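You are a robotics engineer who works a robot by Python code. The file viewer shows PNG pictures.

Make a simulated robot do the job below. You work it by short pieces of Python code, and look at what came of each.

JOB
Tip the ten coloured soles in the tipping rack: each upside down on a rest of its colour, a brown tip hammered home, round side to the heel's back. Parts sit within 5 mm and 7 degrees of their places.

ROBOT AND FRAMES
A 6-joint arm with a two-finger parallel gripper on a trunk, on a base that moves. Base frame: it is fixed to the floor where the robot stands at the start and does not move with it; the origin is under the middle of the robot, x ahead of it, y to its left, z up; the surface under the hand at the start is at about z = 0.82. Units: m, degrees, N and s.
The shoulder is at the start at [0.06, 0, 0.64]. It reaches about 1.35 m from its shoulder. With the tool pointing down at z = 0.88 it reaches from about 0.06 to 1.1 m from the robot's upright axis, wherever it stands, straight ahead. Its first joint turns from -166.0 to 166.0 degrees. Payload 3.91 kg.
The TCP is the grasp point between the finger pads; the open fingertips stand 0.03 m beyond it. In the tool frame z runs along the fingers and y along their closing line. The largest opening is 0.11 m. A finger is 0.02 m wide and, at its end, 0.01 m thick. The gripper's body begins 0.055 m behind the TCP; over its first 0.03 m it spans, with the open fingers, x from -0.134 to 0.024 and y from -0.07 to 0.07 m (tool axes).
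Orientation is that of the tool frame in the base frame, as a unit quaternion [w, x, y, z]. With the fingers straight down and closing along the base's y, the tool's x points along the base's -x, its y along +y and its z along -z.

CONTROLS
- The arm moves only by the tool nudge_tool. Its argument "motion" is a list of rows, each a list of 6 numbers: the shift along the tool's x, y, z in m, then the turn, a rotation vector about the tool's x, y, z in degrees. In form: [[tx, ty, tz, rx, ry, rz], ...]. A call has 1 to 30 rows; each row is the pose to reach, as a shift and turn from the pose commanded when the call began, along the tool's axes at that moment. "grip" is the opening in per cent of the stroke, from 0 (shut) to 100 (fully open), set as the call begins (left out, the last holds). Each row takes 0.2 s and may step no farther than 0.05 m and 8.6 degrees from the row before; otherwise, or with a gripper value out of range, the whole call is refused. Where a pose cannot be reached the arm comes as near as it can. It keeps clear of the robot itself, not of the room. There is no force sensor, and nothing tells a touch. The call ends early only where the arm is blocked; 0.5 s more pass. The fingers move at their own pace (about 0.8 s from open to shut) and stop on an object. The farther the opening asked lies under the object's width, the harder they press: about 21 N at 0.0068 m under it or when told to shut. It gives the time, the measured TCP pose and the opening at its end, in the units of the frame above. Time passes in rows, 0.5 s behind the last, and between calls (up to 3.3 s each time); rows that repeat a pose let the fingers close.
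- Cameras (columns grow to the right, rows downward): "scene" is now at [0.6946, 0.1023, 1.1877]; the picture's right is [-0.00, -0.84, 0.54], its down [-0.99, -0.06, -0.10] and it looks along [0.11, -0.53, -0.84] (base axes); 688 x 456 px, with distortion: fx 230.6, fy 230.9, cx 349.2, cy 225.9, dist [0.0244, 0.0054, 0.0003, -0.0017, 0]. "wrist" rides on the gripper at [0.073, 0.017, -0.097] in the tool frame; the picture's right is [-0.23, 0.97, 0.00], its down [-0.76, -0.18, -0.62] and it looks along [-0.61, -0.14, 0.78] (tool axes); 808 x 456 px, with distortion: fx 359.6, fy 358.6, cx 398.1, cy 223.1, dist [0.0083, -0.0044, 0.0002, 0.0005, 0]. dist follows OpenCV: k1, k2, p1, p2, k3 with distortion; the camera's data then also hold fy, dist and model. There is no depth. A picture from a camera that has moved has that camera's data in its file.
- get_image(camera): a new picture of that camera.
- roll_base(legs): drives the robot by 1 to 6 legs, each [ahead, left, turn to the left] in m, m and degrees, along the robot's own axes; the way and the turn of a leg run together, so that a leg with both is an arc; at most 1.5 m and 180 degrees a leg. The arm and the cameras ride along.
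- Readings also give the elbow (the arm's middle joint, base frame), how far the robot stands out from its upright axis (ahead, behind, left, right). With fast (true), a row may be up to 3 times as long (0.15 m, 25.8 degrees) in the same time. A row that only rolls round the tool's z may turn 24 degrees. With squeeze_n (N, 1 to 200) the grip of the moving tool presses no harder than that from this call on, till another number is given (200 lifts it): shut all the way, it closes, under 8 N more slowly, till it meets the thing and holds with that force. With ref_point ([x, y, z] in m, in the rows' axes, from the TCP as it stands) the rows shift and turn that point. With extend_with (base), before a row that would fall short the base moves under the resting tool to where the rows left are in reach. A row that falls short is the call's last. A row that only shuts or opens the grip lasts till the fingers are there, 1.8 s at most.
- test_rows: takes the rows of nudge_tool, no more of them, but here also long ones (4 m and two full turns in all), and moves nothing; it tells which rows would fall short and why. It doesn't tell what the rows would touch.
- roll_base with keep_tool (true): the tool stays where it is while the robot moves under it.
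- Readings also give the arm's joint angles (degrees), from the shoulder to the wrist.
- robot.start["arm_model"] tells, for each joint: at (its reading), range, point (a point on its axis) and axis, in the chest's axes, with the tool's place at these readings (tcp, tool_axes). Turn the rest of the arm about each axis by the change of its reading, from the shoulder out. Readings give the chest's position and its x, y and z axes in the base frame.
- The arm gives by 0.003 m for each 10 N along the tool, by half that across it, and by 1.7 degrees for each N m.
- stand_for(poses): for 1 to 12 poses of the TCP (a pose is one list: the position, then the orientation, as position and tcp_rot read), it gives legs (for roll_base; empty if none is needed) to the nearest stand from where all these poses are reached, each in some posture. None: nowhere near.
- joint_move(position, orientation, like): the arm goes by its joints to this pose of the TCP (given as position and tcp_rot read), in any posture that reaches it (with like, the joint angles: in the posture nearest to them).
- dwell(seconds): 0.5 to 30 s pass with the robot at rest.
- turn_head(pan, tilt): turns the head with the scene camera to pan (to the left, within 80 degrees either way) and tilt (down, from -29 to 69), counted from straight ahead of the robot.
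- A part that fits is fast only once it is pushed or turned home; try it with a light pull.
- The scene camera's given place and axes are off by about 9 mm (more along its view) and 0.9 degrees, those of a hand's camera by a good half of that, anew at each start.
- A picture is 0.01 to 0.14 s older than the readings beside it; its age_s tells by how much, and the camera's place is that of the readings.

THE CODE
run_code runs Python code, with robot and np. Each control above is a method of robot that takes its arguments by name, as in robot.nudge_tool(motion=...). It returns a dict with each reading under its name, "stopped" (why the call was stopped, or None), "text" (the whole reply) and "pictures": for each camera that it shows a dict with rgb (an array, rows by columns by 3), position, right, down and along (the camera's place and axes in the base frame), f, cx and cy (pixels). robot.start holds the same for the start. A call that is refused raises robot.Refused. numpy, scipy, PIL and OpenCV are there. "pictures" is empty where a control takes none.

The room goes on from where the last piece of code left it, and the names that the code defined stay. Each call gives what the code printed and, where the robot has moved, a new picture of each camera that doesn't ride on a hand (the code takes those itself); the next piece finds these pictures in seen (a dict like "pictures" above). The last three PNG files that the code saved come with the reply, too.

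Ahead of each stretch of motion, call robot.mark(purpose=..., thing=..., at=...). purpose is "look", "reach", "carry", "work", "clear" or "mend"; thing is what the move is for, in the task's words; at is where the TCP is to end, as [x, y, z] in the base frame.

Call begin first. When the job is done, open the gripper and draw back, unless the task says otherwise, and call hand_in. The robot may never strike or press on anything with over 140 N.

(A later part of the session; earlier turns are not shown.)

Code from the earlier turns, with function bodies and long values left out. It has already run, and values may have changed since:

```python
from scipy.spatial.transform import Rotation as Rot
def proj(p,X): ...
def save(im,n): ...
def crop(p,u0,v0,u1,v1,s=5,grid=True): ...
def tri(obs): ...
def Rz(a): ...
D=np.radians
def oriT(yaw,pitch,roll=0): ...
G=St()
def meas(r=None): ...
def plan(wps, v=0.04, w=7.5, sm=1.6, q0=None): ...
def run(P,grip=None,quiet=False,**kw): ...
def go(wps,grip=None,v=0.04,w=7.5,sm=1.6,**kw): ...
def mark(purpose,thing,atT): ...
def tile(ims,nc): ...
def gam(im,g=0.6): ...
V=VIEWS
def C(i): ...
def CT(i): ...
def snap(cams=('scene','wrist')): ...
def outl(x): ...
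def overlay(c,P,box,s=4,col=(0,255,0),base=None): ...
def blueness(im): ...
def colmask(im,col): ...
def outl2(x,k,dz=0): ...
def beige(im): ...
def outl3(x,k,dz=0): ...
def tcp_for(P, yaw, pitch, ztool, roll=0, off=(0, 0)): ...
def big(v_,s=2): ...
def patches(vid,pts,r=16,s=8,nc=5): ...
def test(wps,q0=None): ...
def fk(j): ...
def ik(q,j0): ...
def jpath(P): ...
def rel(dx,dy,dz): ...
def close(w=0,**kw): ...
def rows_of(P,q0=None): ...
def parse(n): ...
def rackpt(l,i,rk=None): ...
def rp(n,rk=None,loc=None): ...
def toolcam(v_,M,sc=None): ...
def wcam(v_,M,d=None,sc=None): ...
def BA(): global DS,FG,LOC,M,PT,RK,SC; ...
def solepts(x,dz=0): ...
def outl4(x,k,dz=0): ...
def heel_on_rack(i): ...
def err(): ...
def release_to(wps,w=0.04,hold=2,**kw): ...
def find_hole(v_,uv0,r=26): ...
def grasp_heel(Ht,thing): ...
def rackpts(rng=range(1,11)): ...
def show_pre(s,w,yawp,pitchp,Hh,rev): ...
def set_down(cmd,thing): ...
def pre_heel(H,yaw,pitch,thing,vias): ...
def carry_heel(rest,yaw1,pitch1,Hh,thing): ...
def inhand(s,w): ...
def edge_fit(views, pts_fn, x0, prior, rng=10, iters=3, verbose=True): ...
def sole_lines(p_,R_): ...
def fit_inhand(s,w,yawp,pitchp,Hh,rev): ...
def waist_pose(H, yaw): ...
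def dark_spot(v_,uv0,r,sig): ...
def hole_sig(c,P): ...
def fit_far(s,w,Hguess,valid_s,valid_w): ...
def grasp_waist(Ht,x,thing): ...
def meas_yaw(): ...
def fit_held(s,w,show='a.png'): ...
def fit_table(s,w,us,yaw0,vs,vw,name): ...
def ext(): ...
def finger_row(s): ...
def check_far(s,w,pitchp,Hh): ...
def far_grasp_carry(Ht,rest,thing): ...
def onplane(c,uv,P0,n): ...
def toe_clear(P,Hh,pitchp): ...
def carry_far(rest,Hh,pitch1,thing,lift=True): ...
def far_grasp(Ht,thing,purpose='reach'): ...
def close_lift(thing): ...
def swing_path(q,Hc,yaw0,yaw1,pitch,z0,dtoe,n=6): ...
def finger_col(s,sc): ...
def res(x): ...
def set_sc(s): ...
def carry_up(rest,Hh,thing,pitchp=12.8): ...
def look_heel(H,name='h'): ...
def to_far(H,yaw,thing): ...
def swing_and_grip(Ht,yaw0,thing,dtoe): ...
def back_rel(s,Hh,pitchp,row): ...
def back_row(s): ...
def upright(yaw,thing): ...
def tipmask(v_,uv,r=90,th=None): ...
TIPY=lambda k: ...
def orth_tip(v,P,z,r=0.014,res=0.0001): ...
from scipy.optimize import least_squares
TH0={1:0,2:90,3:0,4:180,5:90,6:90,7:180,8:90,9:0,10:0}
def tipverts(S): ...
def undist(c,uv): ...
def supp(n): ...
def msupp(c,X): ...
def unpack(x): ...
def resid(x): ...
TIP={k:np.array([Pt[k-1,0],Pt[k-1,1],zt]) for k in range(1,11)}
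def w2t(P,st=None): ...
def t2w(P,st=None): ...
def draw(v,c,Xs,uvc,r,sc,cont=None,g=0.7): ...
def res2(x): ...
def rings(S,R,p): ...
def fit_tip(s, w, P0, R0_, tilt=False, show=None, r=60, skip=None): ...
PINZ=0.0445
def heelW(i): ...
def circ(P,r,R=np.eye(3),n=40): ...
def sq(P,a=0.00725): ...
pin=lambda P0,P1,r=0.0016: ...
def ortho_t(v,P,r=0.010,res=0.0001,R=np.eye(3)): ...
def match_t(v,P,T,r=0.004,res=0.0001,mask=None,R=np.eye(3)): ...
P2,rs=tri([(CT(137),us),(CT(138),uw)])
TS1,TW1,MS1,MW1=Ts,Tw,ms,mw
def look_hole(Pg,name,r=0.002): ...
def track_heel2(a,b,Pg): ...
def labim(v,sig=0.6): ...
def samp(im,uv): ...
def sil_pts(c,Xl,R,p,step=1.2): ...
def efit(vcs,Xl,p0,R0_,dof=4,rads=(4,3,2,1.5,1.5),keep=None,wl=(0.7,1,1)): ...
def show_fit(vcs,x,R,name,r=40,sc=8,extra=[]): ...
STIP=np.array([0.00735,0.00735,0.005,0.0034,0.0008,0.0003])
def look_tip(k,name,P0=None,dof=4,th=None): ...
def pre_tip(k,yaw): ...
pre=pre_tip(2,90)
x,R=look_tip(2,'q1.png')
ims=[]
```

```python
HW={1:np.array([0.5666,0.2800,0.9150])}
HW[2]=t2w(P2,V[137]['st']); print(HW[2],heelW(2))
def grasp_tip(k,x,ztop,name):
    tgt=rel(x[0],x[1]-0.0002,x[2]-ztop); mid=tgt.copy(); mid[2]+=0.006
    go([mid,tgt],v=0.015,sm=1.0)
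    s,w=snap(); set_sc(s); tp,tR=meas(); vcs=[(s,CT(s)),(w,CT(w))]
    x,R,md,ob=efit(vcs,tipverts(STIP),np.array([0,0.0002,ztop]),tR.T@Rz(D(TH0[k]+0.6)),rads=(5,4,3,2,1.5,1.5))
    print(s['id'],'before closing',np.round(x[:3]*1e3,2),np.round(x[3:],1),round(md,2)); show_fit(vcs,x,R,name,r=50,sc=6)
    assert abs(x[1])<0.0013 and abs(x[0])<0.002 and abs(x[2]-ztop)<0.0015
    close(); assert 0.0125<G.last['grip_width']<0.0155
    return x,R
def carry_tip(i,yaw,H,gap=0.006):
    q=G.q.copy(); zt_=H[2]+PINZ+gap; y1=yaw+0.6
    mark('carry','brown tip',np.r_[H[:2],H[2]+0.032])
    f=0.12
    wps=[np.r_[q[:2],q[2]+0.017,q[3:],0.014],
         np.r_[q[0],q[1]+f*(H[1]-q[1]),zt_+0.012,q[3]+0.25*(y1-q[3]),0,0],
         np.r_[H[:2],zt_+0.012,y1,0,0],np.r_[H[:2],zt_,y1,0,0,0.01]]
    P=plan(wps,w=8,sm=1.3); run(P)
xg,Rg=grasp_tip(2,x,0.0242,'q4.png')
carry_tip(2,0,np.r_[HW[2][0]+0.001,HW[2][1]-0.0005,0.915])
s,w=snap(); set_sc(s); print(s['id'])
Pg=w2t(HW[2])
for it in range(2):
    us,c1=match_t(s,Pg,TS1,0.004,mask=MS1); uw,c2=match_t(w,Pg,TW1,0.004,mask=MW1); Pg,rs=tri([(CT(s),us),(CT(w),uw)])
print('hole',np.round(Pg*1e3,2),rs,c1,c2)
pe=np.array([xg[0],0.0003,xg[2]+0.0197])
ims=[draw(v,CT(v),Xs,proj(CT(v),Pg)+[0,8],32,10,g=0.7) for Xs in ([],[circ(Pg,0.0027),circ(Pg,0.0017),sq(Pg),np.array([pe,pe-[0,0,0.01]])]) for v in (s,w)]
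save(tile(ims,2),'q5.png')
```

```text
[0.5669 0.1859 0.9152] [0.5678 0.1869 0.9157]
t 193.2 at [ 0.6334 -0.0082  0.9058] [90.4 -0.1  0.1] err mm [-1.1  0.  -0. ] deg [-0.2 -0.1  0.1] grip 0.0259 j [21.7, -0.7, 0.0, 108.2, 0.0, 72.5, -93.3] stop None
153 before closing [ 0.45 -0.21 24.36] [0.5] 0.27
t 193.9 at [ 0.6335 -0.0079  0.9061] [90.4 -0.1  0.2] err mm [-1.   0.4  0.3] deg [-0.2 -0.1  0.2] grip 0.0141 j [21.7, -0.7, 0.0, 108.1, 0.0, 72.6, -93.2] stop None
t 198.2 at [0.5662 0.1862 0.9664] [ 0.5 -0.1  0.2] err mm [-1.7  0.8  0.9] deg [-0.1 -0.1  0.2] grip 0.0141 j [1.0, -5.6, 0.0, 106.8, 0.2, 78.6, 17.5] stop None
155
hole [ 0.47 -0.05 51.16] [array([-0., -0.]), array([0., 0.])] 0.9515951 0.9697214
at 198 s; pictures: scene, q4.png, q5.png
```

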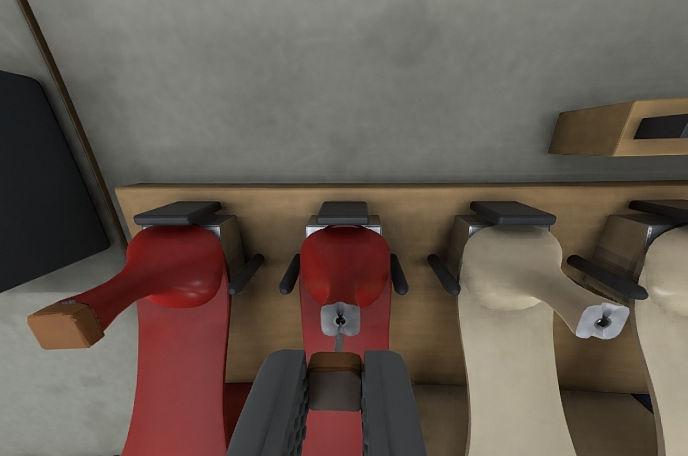

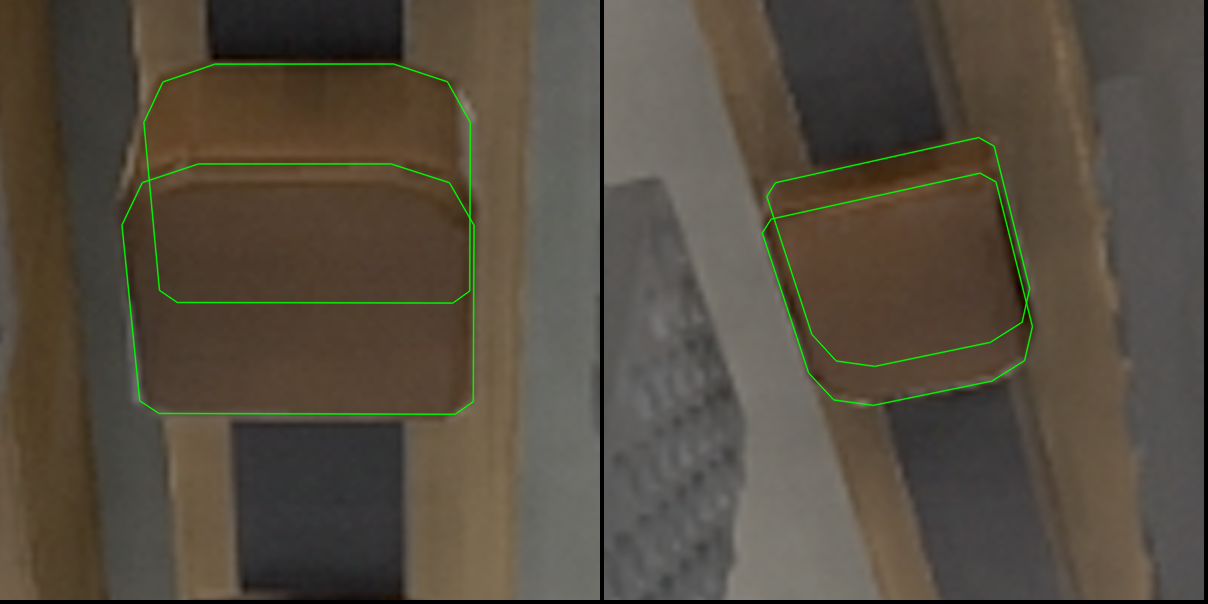

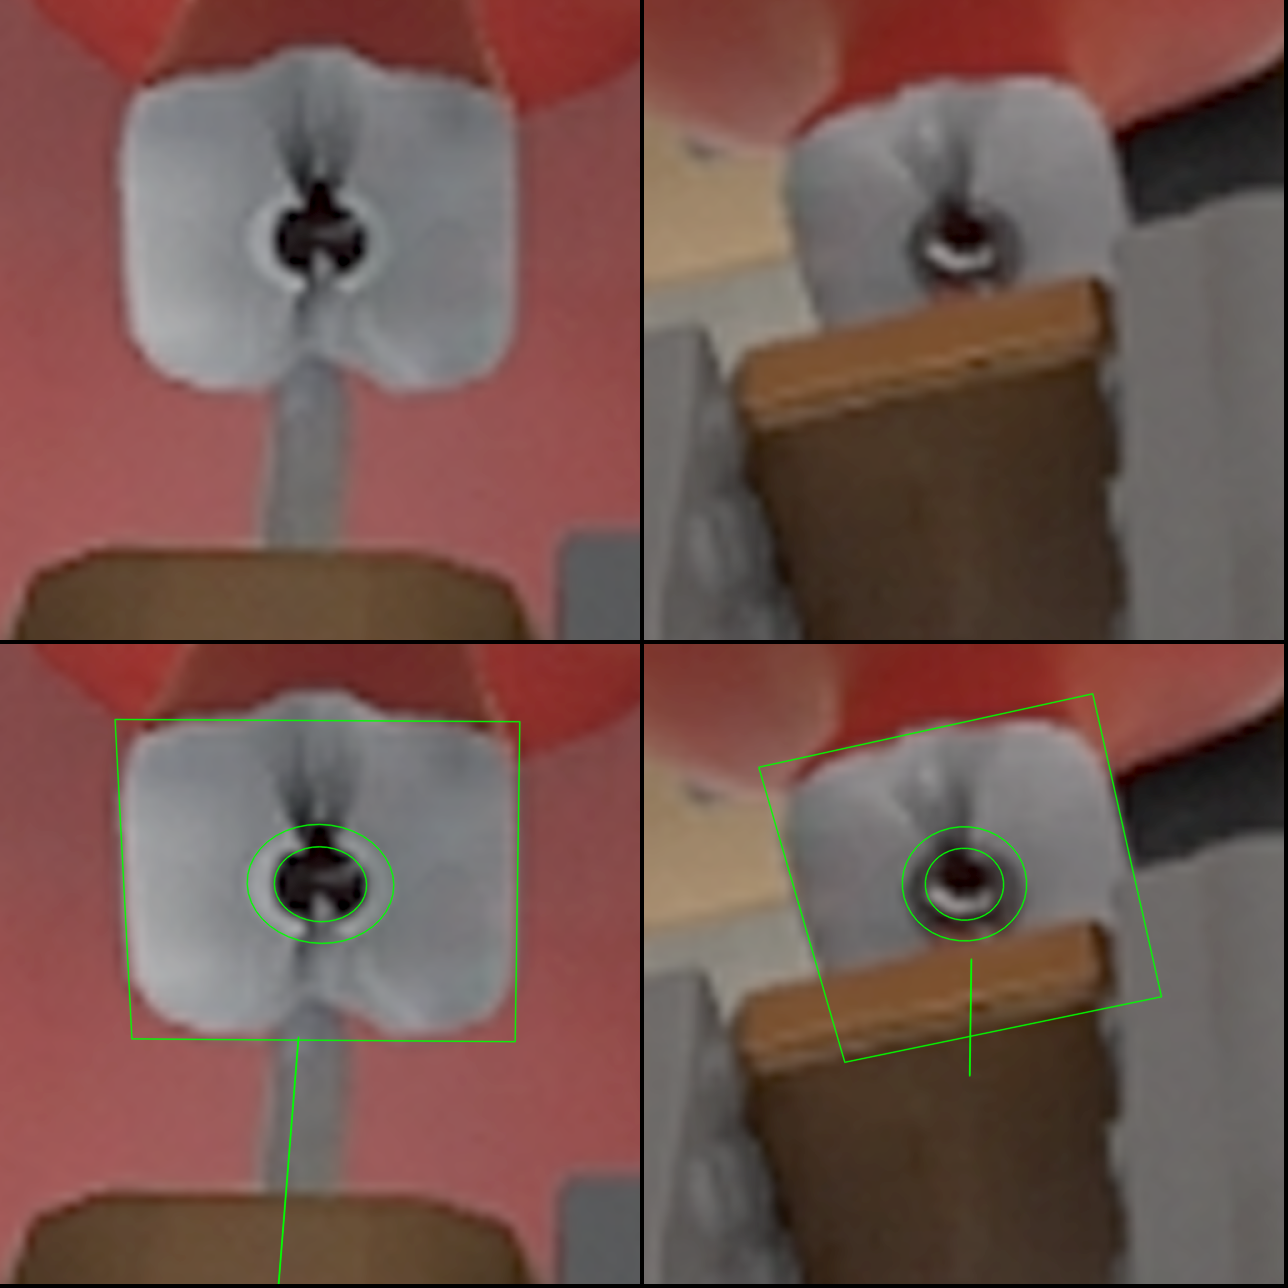

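```python
def inhand(s,w,th,x0=(0,0.0002,0.0248),name=None):
    # th: direction of the round side, seen from the hand's head side
    R0_=oriT(0,0).T@Rz(D(th)); vcs=[(s,CT(s)),(w,CT(w))]; Xl=tipverts(STIP); x=np.array([x0[0],x0[2]])
    for rad in (6,4,3,2,1.5):
        ob=[]
        for v,c in vcs:
            p=np.array([x[0],x0[1],x[1]]); Pl,N=sil_pts(c,Xl,R0_,p); Pt_=Pl@R0_.T; k=(np.abs(Pt_[:,1]+0.0005)<0.0038); Pl,N=Pl[k],N[k]
            uv=proj(c,Pl@R0_.T+p); t=np.arange(-rad-0.5,rad+0.51,0.1)
            pr=samp(labim(v),uv[:,None]+t[None,:,None]*N[:,None]); g=np.linalg.norm(pr[:,10:]-pr[:,:-10],axis=2); tt=t[5:-5]
            j=np.argmax(g*np.exp(-0.5*(tt/(rad*1.2))**2),1); ob.append((c,Pl,N,uv+tt[j][:,None]*N))
        def rs(x): return np.concatenate([((proj(c,Pl@R0_.T+[x[0],x0[1],x[1]])-u)*N).sum(1) for c,Pl,N,u in ob])
        f=least_squares(rs,x,x_scale=1e-3,loss='cauchy',f_scale=0.7); x=f.x
    p=np.array([x[0],x0[1],x[1]]); k=0; out=[]
    for c,Pl,N,u in ob:
        r=f.fun[k:k+len(Pl)]; k+=len(Pl); sx=(Pl@R0_.T)[:,0]>0; out+=[np.median(r[sx]),np.median(r[~sx])]
    # pin: middle between its two edges in the head camera
    c=CT(s); ys=np.arange(-0.0032,0.00321,0.00005); zs=np.arange(0.0138,0.0172,0.0003)
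    Xp=np.array([[[p[0],y,p[2]+z] for y in ys] for z in zs]); pr=samp(labim(s,0.4),proj(c,Xp)).mean(0); g=np.linalg.norm(pr[4:]-pr[:-4],axis=1); yy=ys[2:-2]
    sc=[np.sqrt(np.interp(y-0.0015,yy,g)*np.interp(y+0.0015,yy,g)) for y in yy]; py=yy[int(np.argmax(sc))]
    print('held tip',np.round(p*1e3,2),'edge res',np.round(out,1),'pin y',round(py*1e3,2))
    return np.array([p[0],py,p[2]+0.0197]),p,R0_
for a in (135,137,139,155): pe,p,R0_=inhand(V[a],V[a+1],0)
def show_hole(s,w,Pg,pe,p,R0_,name):
    ims=[draw(v,CT(v),Xs,proj(CT(v),Pg)+[0,8],32,10,g=0.7) for Xs in ([],[circ(Pg,0.0027),circ(Pg,0.0017),sq(Pg),np.array([pe,pe-[0,0,0.01]])]+rings(STIP,R0_,p)[2:]) for v in (s,w)]
    save(tile(ims,2),name)
show_hole(s,w,Pg,pe,p,R0_,'q6.png')
```

```text
held tip [-0.21  0.2  24.62] edge res [-0.2 -0.3 -0.1  0.1] pin y 0.15
held tip [-0.2   0.2  24.57] edge res [-0.2 -0.4 -0.1  0.1] pin y 0.2
held tip [-0.18  0.2  24.58] edge res [-0.2 -0.4 -0.1 -0. ] pin y 0.0
held tip [ 0.37  0.2  25.79] edge res [-0.3 -1.4  0.   0.1] pin y -0.1
at 198 s; pictures: q6.png
```

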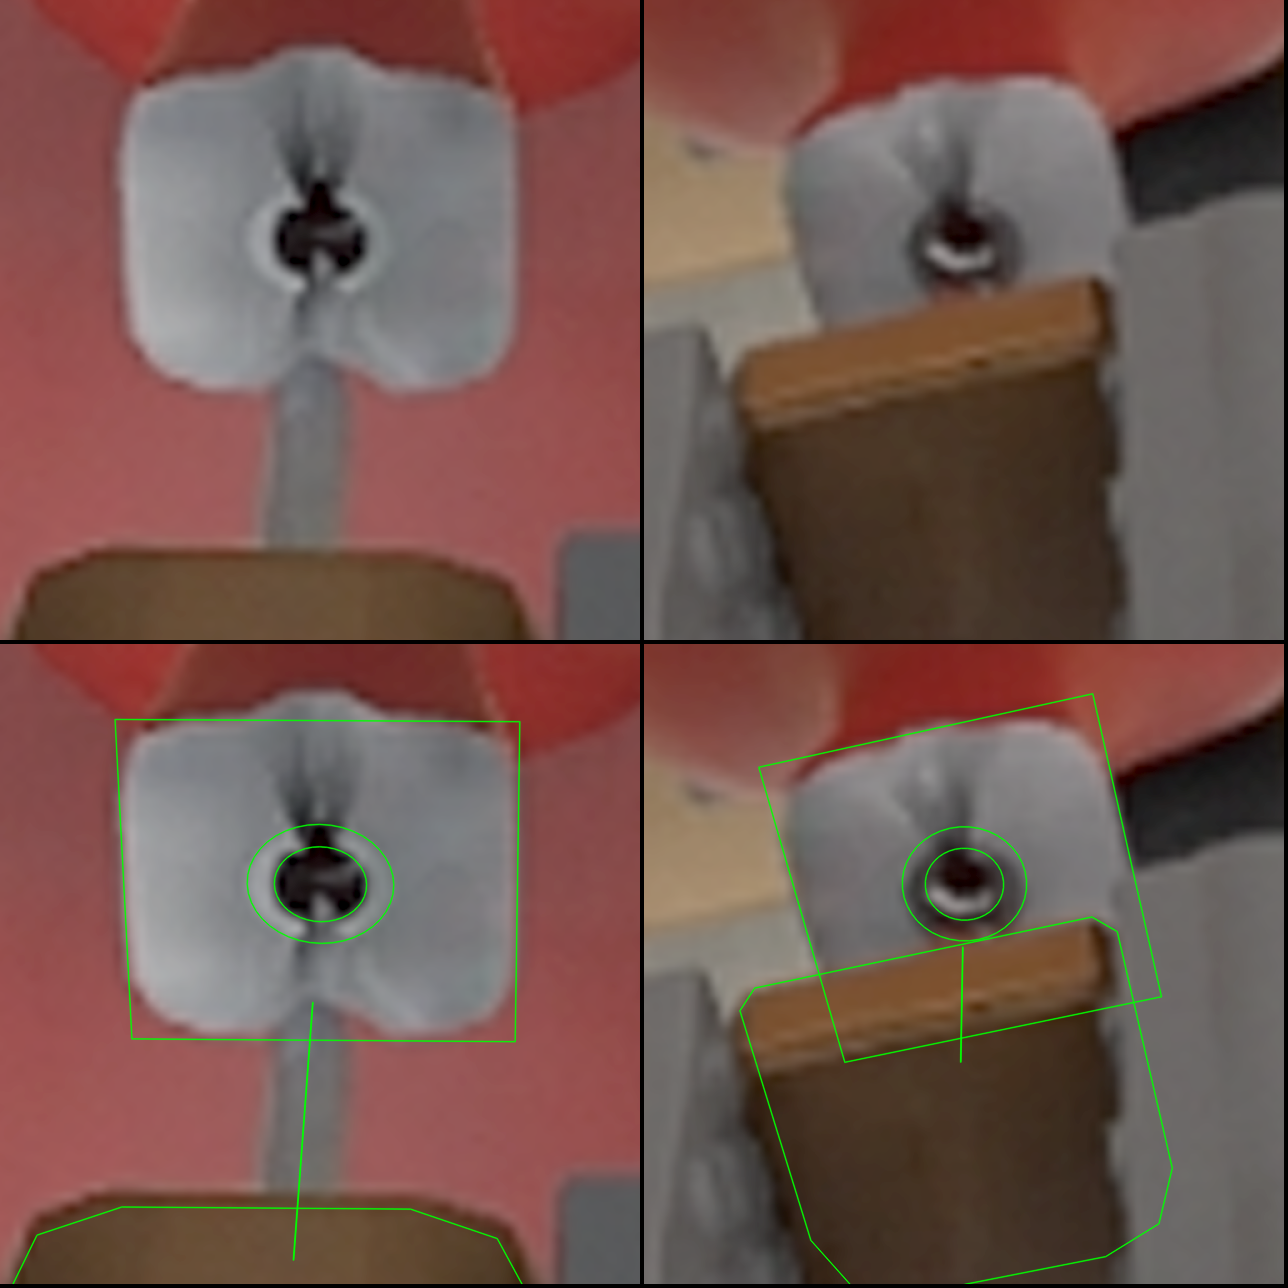

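```python
def enter(Pg,pe,depth=0.004,name='e.png',th=0,dx=0,dy=0):
    d=Pg-pe; tgt=rel(d[0]+dx,d[1]+dy,d[2]+depth); mid=tgt.copy(); mid[2]+=depth+min(0.003,d[2]*0.5)
    mark('work','brown tip',tgt-np.r_[0,0,0.009,0,0,0])
    z0=meas()[0][2]
    go([mid,tgt],v=0.004,sm=0.8)
    print('sank',round((z0-meas()[0][2])*1e3,1),'of',round((d[2]+depth)*1e3,1))
    s,w=snap(); set_sc(s); Hp=pe-[0,0,depth]
    save(tile([draw(v,CT(v),[circ(Hp,0.0027),sq(Hp)],proj(CT(v),Hp),32,10,g=0.7) for v in (s,w)],2),name)
enter(Pg,pe,name='q7.png',dx=-0.0002)
```

```text
t 199.1 at [0.5676 0.1863 0.96  ] [0.6 0.2 0.4] err mm [-0.5  0.9  4.2] deg [-0.   0.2  0.4] grip 0.0141 j [1.0, -5.5, 0.0, 107.4, 0.2, 77.8, 17.4] stop None
sank 6.4 of 9.7
at 199 s; pictures: scene, q7.png
```

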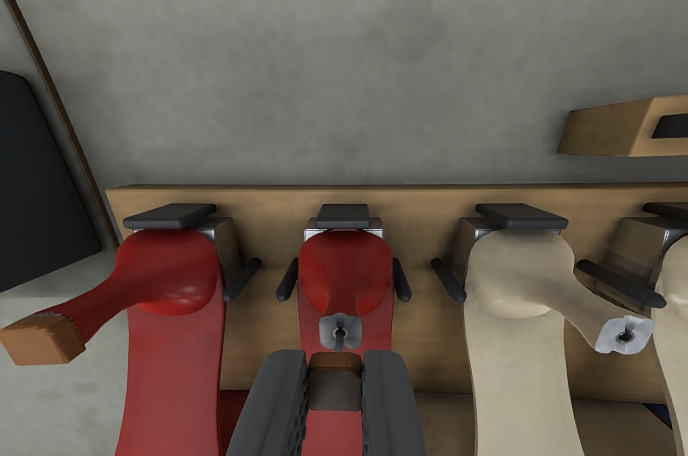

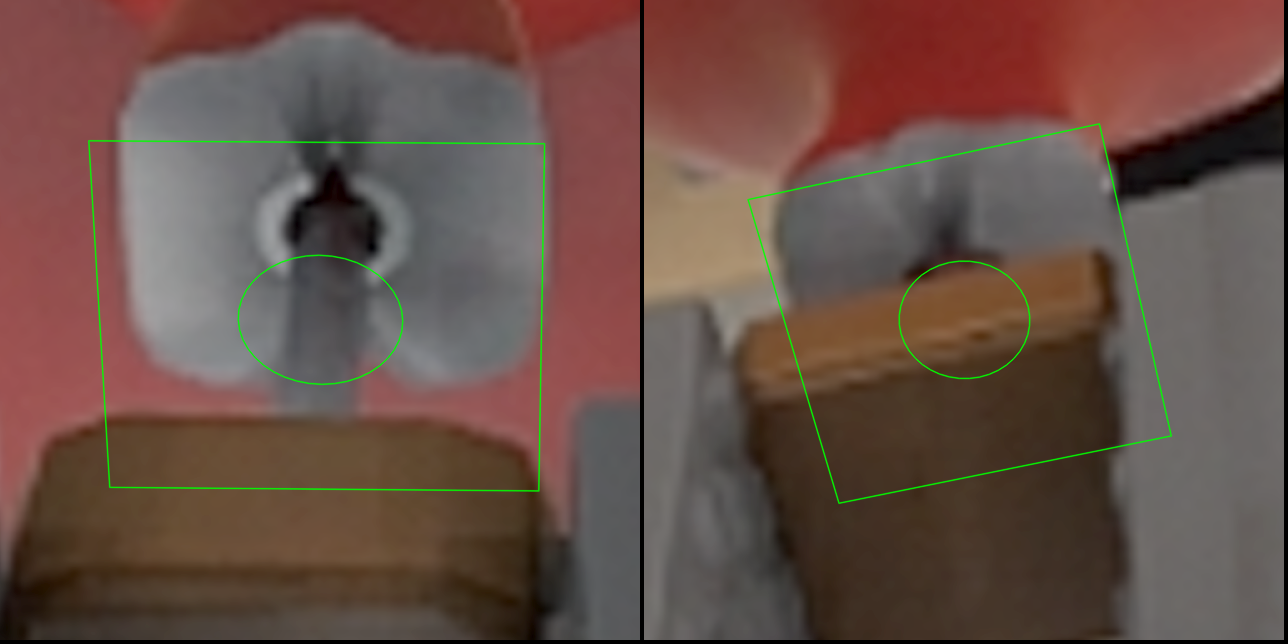

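```python
s,w=V[-2],V[-1]
def find_hole(s,w,Pg,r=0.003,TS=None,TW=None,MS=None,MW=None):
    for it in range(3):
        us,c1=match_t(s,Pg,TS1 if TS is None else TS,r,mask=MS1 if MS is None else MS); uw,c2=match_t(w,Pg,TW1 if TW is None else TW,r,mask=MW1 if MW is None else MW); Pg,rs=tri([(CT(s),us),(CT(w),uw)])
    print('hole',np.round(Pg*1e3,2),rs,round(c1,2),round(c2,2)); return Pg
Pg2=find_hole(s,w,np.array([-0.0005,-0.0002,0.0445]))
pe,p,R0_=inhand(s,w,0,x0=(0.0003,0.0002,0.0258))
show_hole(s,w,Pg2,pe,p,R0_,'q8.png')
# motion of the hand from the neighbouring heel
def track(a0,P,a1,Pg=None,r=0.007):
    Ts,Tw=ortho_t(V[a0],P,r),ortho_t(V[a0+1],P,r); Pg=w2t(t2w(P,V[a0]['st']),V[a1]['st']) if Pg is None else Pg
    for it in range(2):
        us,c1=match_t(V[a1],Pg,Ts); uw,c2=match_t(V[a1+1],Pg,Tw); Pg,rs=tri([(CT(a1),us),(CT(a1+1),uw)])
    print('shift',np.round((Pg-P)*1e3,2),round(c1,2),round(c2,2)); return Pg
def nb_hole(a,i):
    P=w2t(heelW(i),V[a]['st']); us=dark_spot(V[a],proj(CT(a),P),9,2.5); uw=dark_spot(V[a+1],proj(CT(a+1),P),8,1.5)
    P,rs=tri([(CT(a),us),(CT(a+1),uw)]); print('heel',i,P,rs,t2w(P,V[a]['st'])); return P
P3=nb_hole(155,3); track(155,P3,157)
```

```text
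hole [ 0.16 -0.32 45.24] [array([-0.3, -0. ]), array([-0.2,  0. ])] 0.85 0.8
held tip [ 0.37  0.2  25.8 ] edge res [-0.4 -1.2 -0.   0.1] pin y -0.35
heel 3 [-0.0014 -0.0914  0.0508] [array([-0.4, -0.1]), array([-0.1,  0.1])] [0.5683 0.095  0.9153]
shift [-0.28 -0.22 -6.19] 0.92 0.99
at 199 s; pictures: q8.png
```

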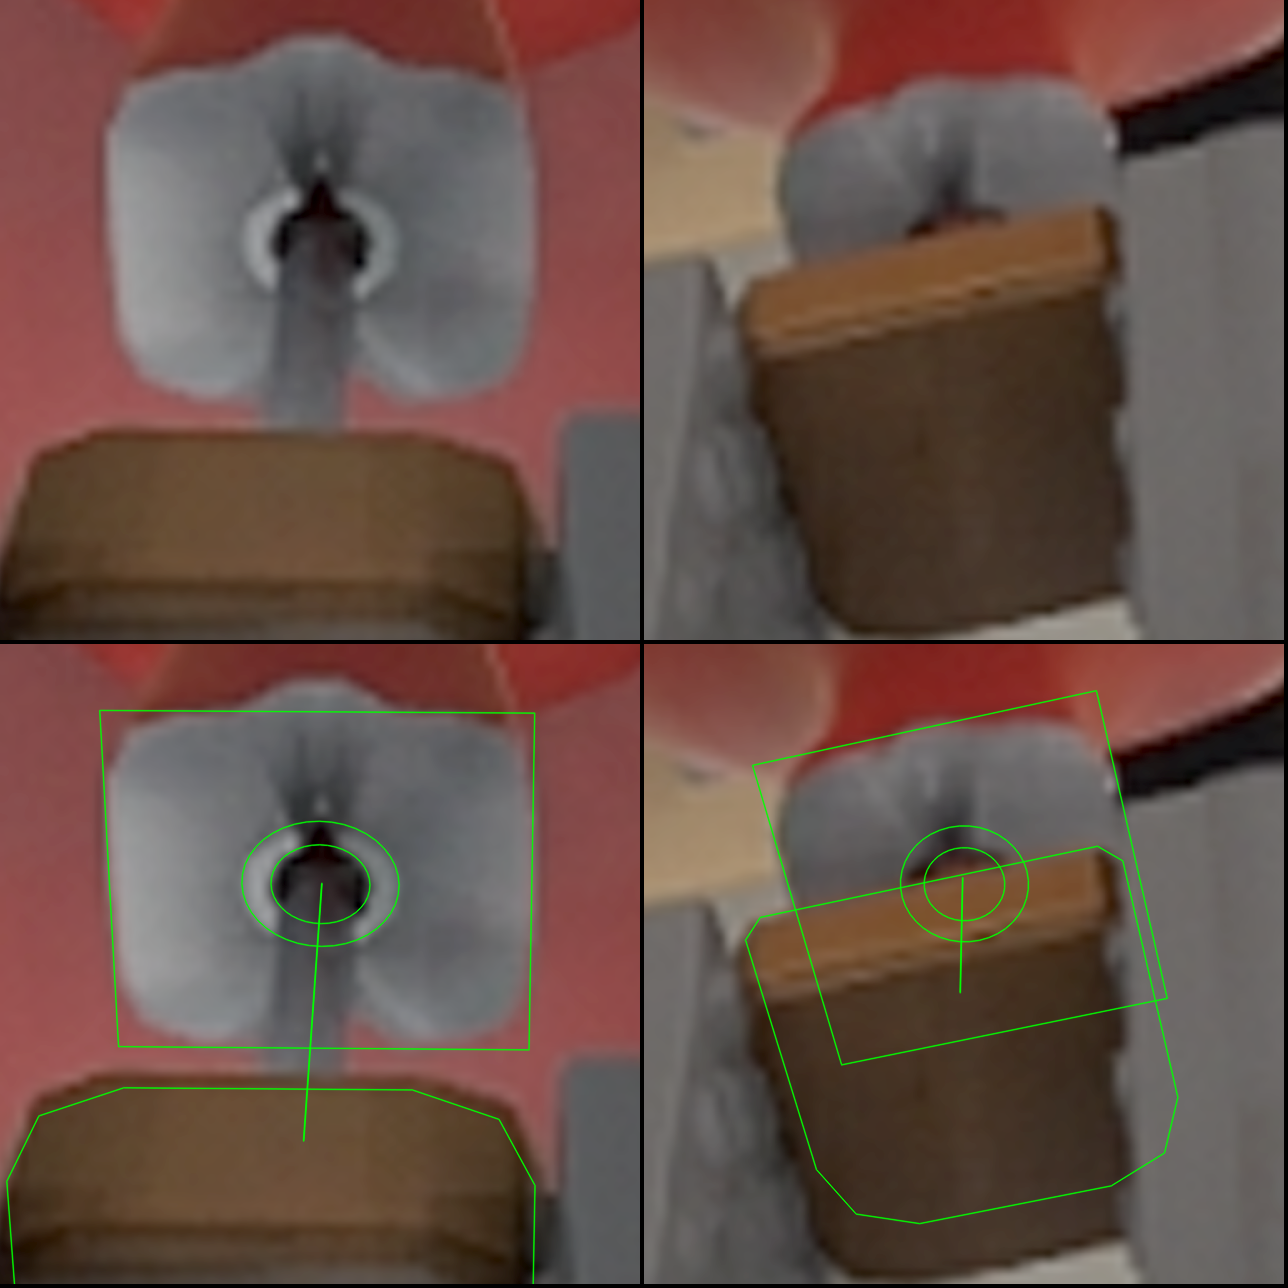

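```python
a=[gam(crop(V[i],300,310,370,420,5.6),0.55) for i in (137,155,157,141)]
b=[gam(crop(V[i],360,135,430,205,5.6),0.55) for i in (138,156,158,142)]
save(tile(a+b,4),'q9.png')
save(tile([gam(crop(V[i],325,318,355,358,13),0.7) for i in (137,155,157,139)],4),'q10.png')
```

```text
at 199 s; pictures: q9.png, q10.png
```

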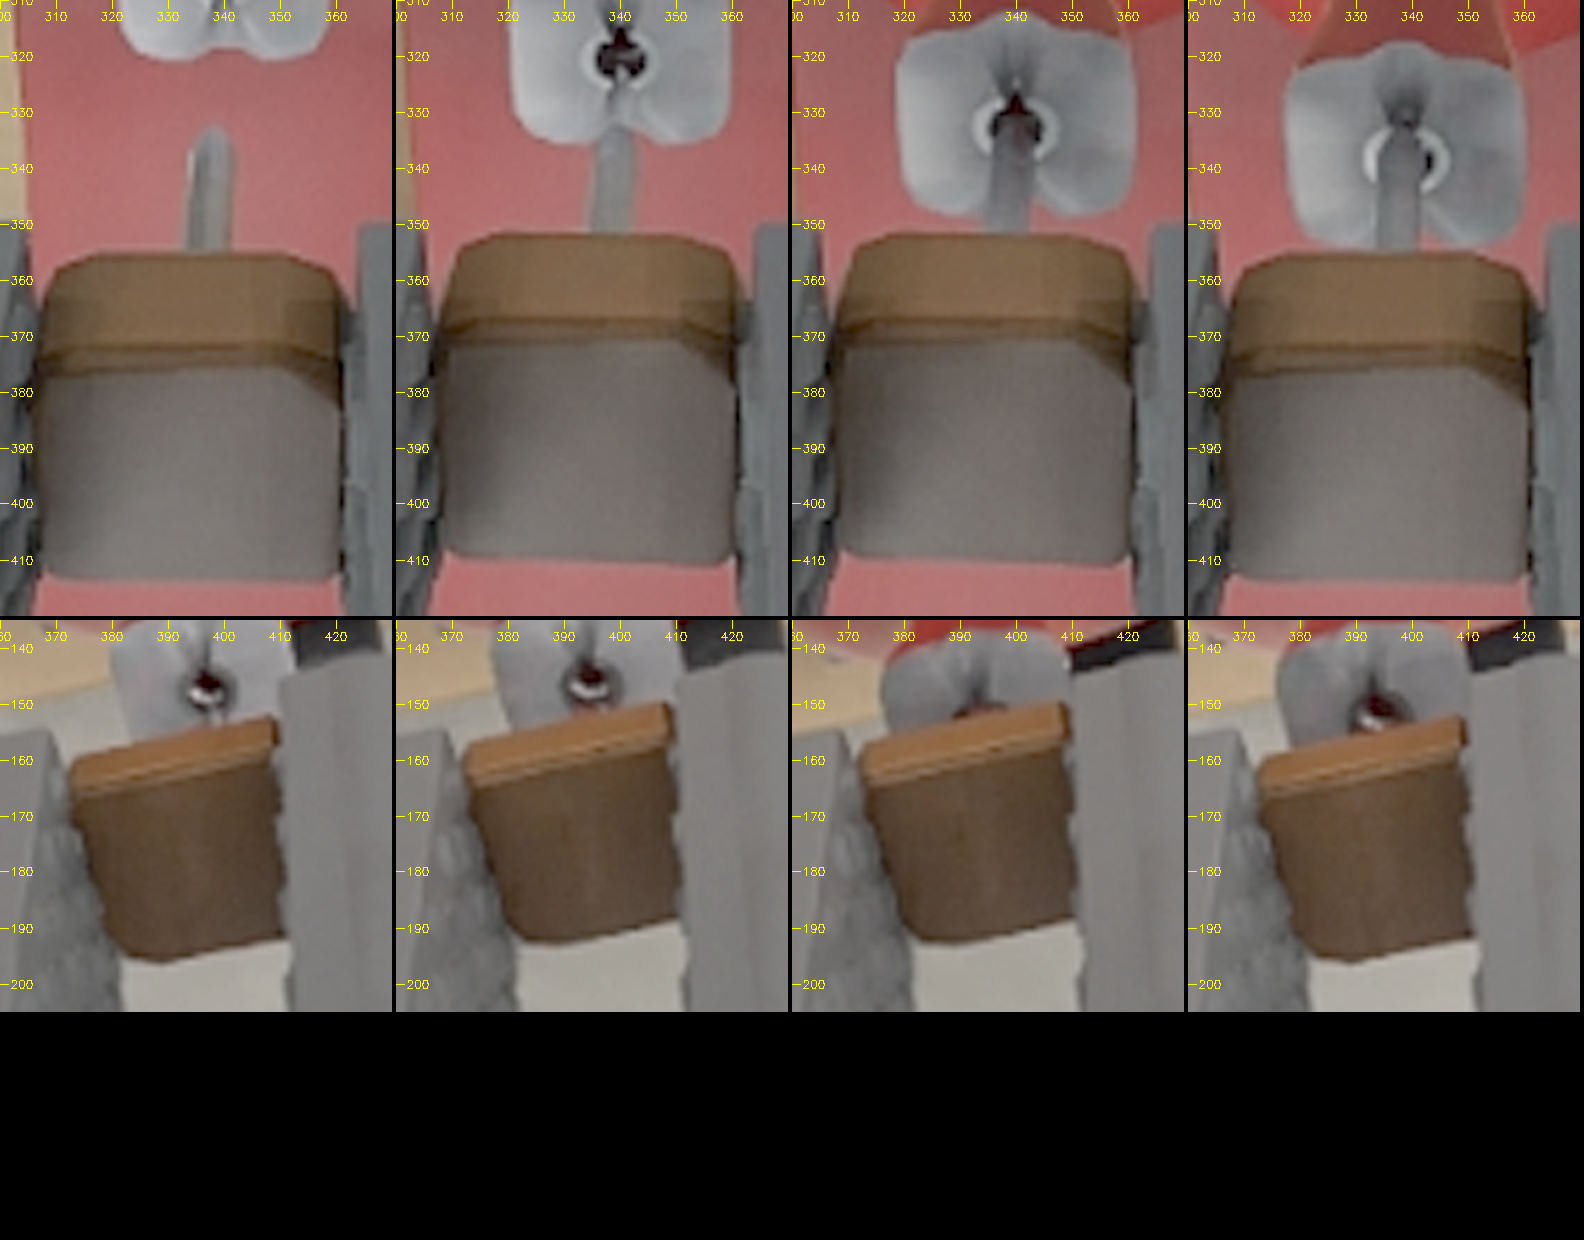

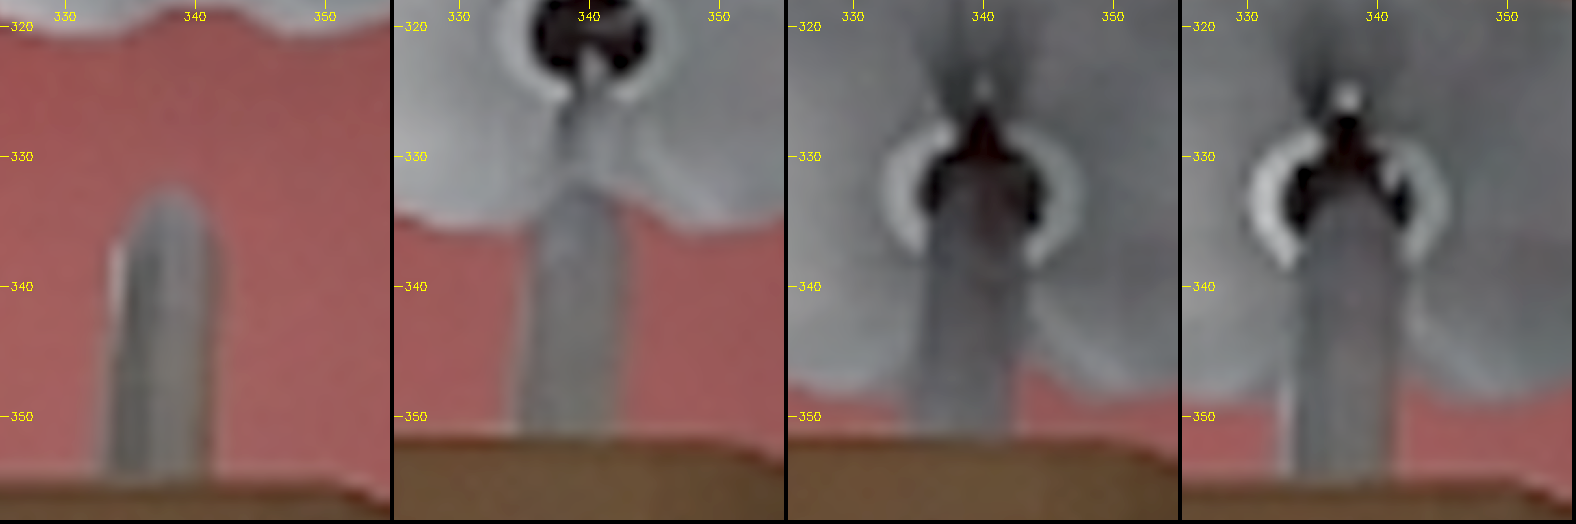

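```python
def feats(d,a):
    Rr=Rot.from_rotvec([0,d[2],0],degrees=True).as_matrix(); p0=np.array([-0.0002+d[0],0.0002,0.0246+d[1]])
    L=lambda x,z:p0+Rr@np.array([x,0,z])
    cs,cw=CT(a),CT(a+1)
    return np.array([proj(cs,L(0,0.0197))[1],proj(cs,L(-.00735,.005))[1],proj(cs,L(-.00735,0.0003))[1],proj(cs,L(.007,0))[1],proj(cw,L(.00735,.005))[1],proj(cw,L(.00735,0.0003))[1],proj(cw,L(-.007,0))[1]])
f0=feats([0,0,0],137); print(f0)
def vedges(a,guess):
    out=[]
    for j,g in enumerate(guess):
        v=V[a] if j<4 else V[a+1]; u=[338,336,336,334,392,393,398][j]; hw=[1,10,8,10,8,8,6][j]; sl=0 if j<4 else -0.23
        us=np.arange(-hw,hw+.1,1.); t=np.arange(-2.5,2.51,0.1)
        if j==0: u=338 if a==137 else 339.5
        uv=np.stack(np.broadcast_arrays(u+us[:,None],g+t[None]+sl*us[:,None]),-1); pr=samp(labim(v,0.4),uv).mean(0); gr=np.linalg.norm(pr[10:]-pr[:-10],axis=1); out.append(g+t[5:-5][np.argmax(gr)])
    return np.array(out)
e0=vedges(137,[332.3,355,371,413.3,155.5,161.5,194.5]); e1=vedges(157,[330,351.5,366.5,410.3,153,159,191]); print(e0,e1,e1-e0)
f=least_squares(lambda d:feats(d,157)-f0-(e1-e0),[0,0,0],x_scale=[1e-3,1e-3,3]); print(f.x*[1e3,1e3,1],np.round(f.fun,2))
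d=f.x; print('pin end',np.array([-0.0002+d[0],0,0.0246+d[1]])+Rot.from_rotvec([0,d[2],0],degrees=True).apply([0,0,0.0197]))
print(CT(137)['position'],CT(157)['position'])
```

```text
[333.8654 355.2584 371.8953 413.4294 155.4367 161.4602 193.8593]
[332.7 355.  371.3 414.  155.2 163.  194.5] [330.7 351.5 366.4 410.4 152.2 160.6 191.5] [-2.  -3.5 -4.9 -3.6 -3.  -2.4 -3. ]
[0.3837 1.3908 1.1366] [ 0.62 -0.06  0.32 -0.65  0.34 -0.15  0.04]
pin end [0.0006 0.     0.0457]
[-0.0612 -0.0048 -0.0172] [-0.0612 -0.0048 -0.0172]
at 199 s; pictures: none, as the robot has not moved
```

```python
tgt=rel(-0.0007,0,-0.0018)
mark('mend','brown tip',tgt)
z0=meas()[0][2]
run([rel(-0.0003,0,-0.0018),tgt])
s,w=snap(); set_sc(s); track(155,P3,s['id']); print(Pg)
Hp=np.array([0.0004,-0.0003,0.0435])
save(tile([draw(v,CT(v),[circ(Hp,0.0027),sq(Hp)],proj(CT(v),Hp),32,10,g=0.7) for v in (s,w)],2),'q11.png')
```

```text
t 199.6 at [0.567  0.1871 0.9572] [ 0.6 -0.1  0.1] err mm [-1.7  1.6 -0.4] deg [-0.  -0.1  0.1] grip 0.0141 j [0.9, -5.5, 0.0, 107.6, 0.1, 77.8, 17.5] stop None
shift [-0.16  0.08 -8.56] 0.91 0.99
[ 0.0005 -0.0001  0.0512]
at 200 s; pictures: scene, q11.png
```

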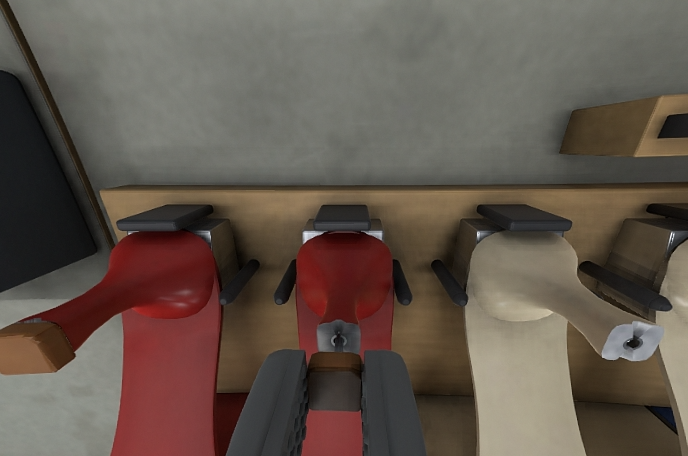

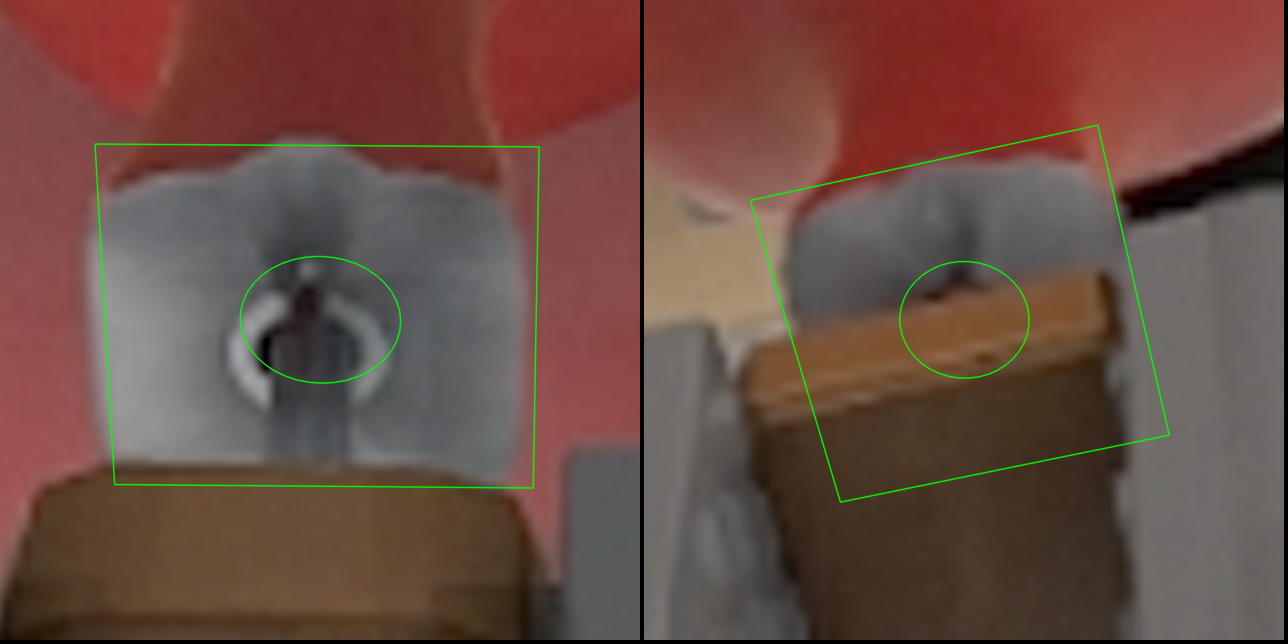

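```python
def seat(dz,name,dx=0,dy=0):
    z0=meas()[0][2]; tgt=rel(dx,dy,dz); mark('work','brown tip',tgt)
    go([tgt],v=0.006,sm=0.8); sank=z0-meas()[0][2]; print('sank',round(sank*1e3,1),'of',round(dz*1e3,1))
    s,w=snap(); set_sc(s); Hp=np.array([0,0,0.032])
    save(tile([draw(v,CT(v),[],proj(CT(v),Hp),45,7,g=0.7) for v in (s,w)],2),name)
    assert sank>dz-0.003
def next_tip(k,yaw):
    q=G.q.copy(); pre=pre_tip(k,yaw); zt_=q[2]+0.02; mark('reach','brown tip',np.r_[pre[:2],0.905])
    f=0.8; y_=q[3]+(pre[3]-q[3])*0.85
    release_to([np.r_[q[:2],zt_,q[3:],0.02],[pre[0]-0.008,q[1]+f*(pre[1]-q[1]),zt_-0.004,y_,0,0],np.r_[pre[:2],pre[2]+0.01,pre[3:]],np.r_[pre,0.015]],w=0.026,hold=2,sm=1.3)
seat(0.010,'q12.png')
next_tip(3,0)
x,R=look_tip(3,'q13.png')
```

```text
t 200.6 at [0.5666 0.1857 0.9476] [ 0.6 -0.1  0.1] err mm [-2.1  0.2 -0. ] deg [-0.  -0.1  0.1] grip 0.0141 j [1.0, -5.3, 0.0, 108.4, 0.2, 76.8, 17.4] stop None
sank 9.6 of 10.0
t 204.3 at [ 0.6327 -0.0442  0.9234] [ 0.6 -0.1  0.1] err mm [-0.8 -0.1 -1.2] deg [-0.  -0.1  0.1] grip 0.0262 j [25.4, -0.8, 0.0, 106.3, 0.2, 74.5, -7.0] stop None
163 mask [-0.96  0.21 42.96] 1.0 0.54 edge [-1.11  0.17 43.  ] [-0.7] 0.31 world [ 0.6337 -0.044   0.8804]
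at 204 s; pictures: scene, q12.png, q13.png
```

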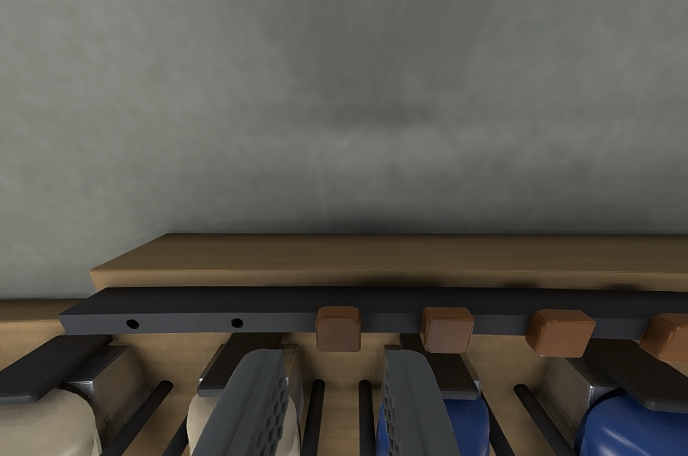

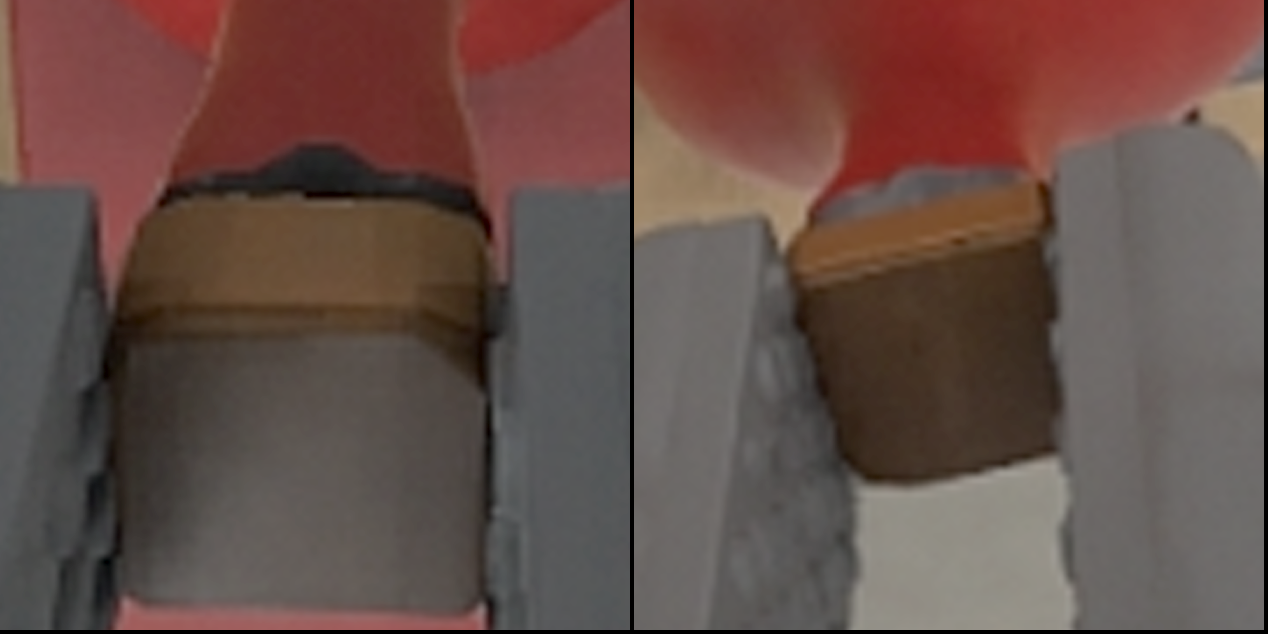

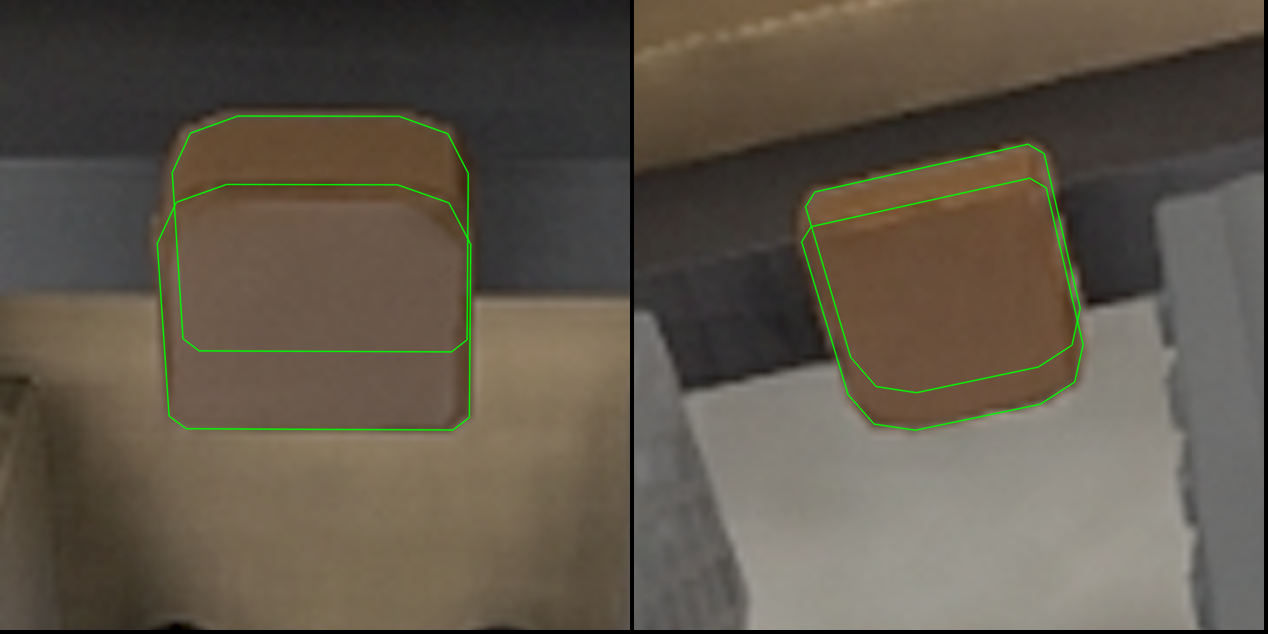

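```python
HW[3]=t2w(P3,V[155]['st'])
xg,Rg=grasp_tip(3,x,0.0248,'r1.png')
carry_tip(3,0,np.r_[HW[3][0]+0.0012,HW[3][1]-0.0005,0.915],gap=0.006)
# centre-only templates, so that the sole's colour does not matter
PH2=np.array([0.00047,-0.00005,0.05116])
TS2,TW2=ortho_t(V[155],PH2,0.009),ortho_t(V[156],PH2,0.009)
yy,xx=np.mgrid[-90:91,-90:91]
MSc=((np.hypot(yy,xx)<48)&~((yy>28)&(np.abs(xx)<22))).astype(np.float32); MWc=((np.hypot(yy,xx)<48)&(yy>-26)).astype(np.float32)
def hover(i,th,name,H=None):
    s,w=snap(); set_sc(s); print(s['id'])
    Pg=find_hole(s,w,w2t(HW[i] if H is None else H),0.004,TS2,TW2,MSc,MWc)
    pe,p,R0_=inhand(s,w,th,x0=(xg[0],0.0002,xg[2]))
    HW[i]=t2w(Pg); print('hole - pin',np.round((Pg-pe)*1e3,2),'world',HW[i])
    show_hole(s,w,Pg,pe,p,R0_,name); return Pg,pe,p
Pg,pe,p=hover(3,0,'r2.png')
```

```text
t 205.2 at [ 0.635  -0.0416  0.9067] [ 0.6 -0.1  0.1] err mm [0.3 2.5 0.3] deg [-0.  -0.1  0.1] grip 0.0262 j [25.3, -0.3, 0.0, 107.7, 0.2, 72.7, -6.9] stop None
165 before closing [ 0.21 -1.29 25.35] [-0.] 0.29
t 205.7 at [ 0.6338 -0.0433  0.9054] [0.5 0.2 0.1] err mm [-0.8  0.8 -1. ] deg [-0.1  0.2  0.1] grip 0.0142 j [25.3, -0.5, 0.0, 107.9, 0.1, 72.2, -6.8] stop None
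t 208.5 at [0.5689 0.0946 0.9666] [0.5 0.1 0.2] err mm [-0.6  0.   1.1] deg [-0.1  0.1  0.2] grip 0.0142 j [10.8, -7.5, 0.0, 108.7, 0.2, 78.4, 7.6] stop None
167
hole [ 0.28  1.54 51.31] [array([-0., -0.]), array([0., 0.])] 0.94 0.95
held tip [ 0.36  0.2  24.8 ] edge res [-0.3 -0.5  0.1  0.1] pin y -0.45
hole - pin [-0.09  1.99  6.81] world [0.5687 0.0963 0.9153]
at 208 s; pictures: scene, r1.png, r2.png
```

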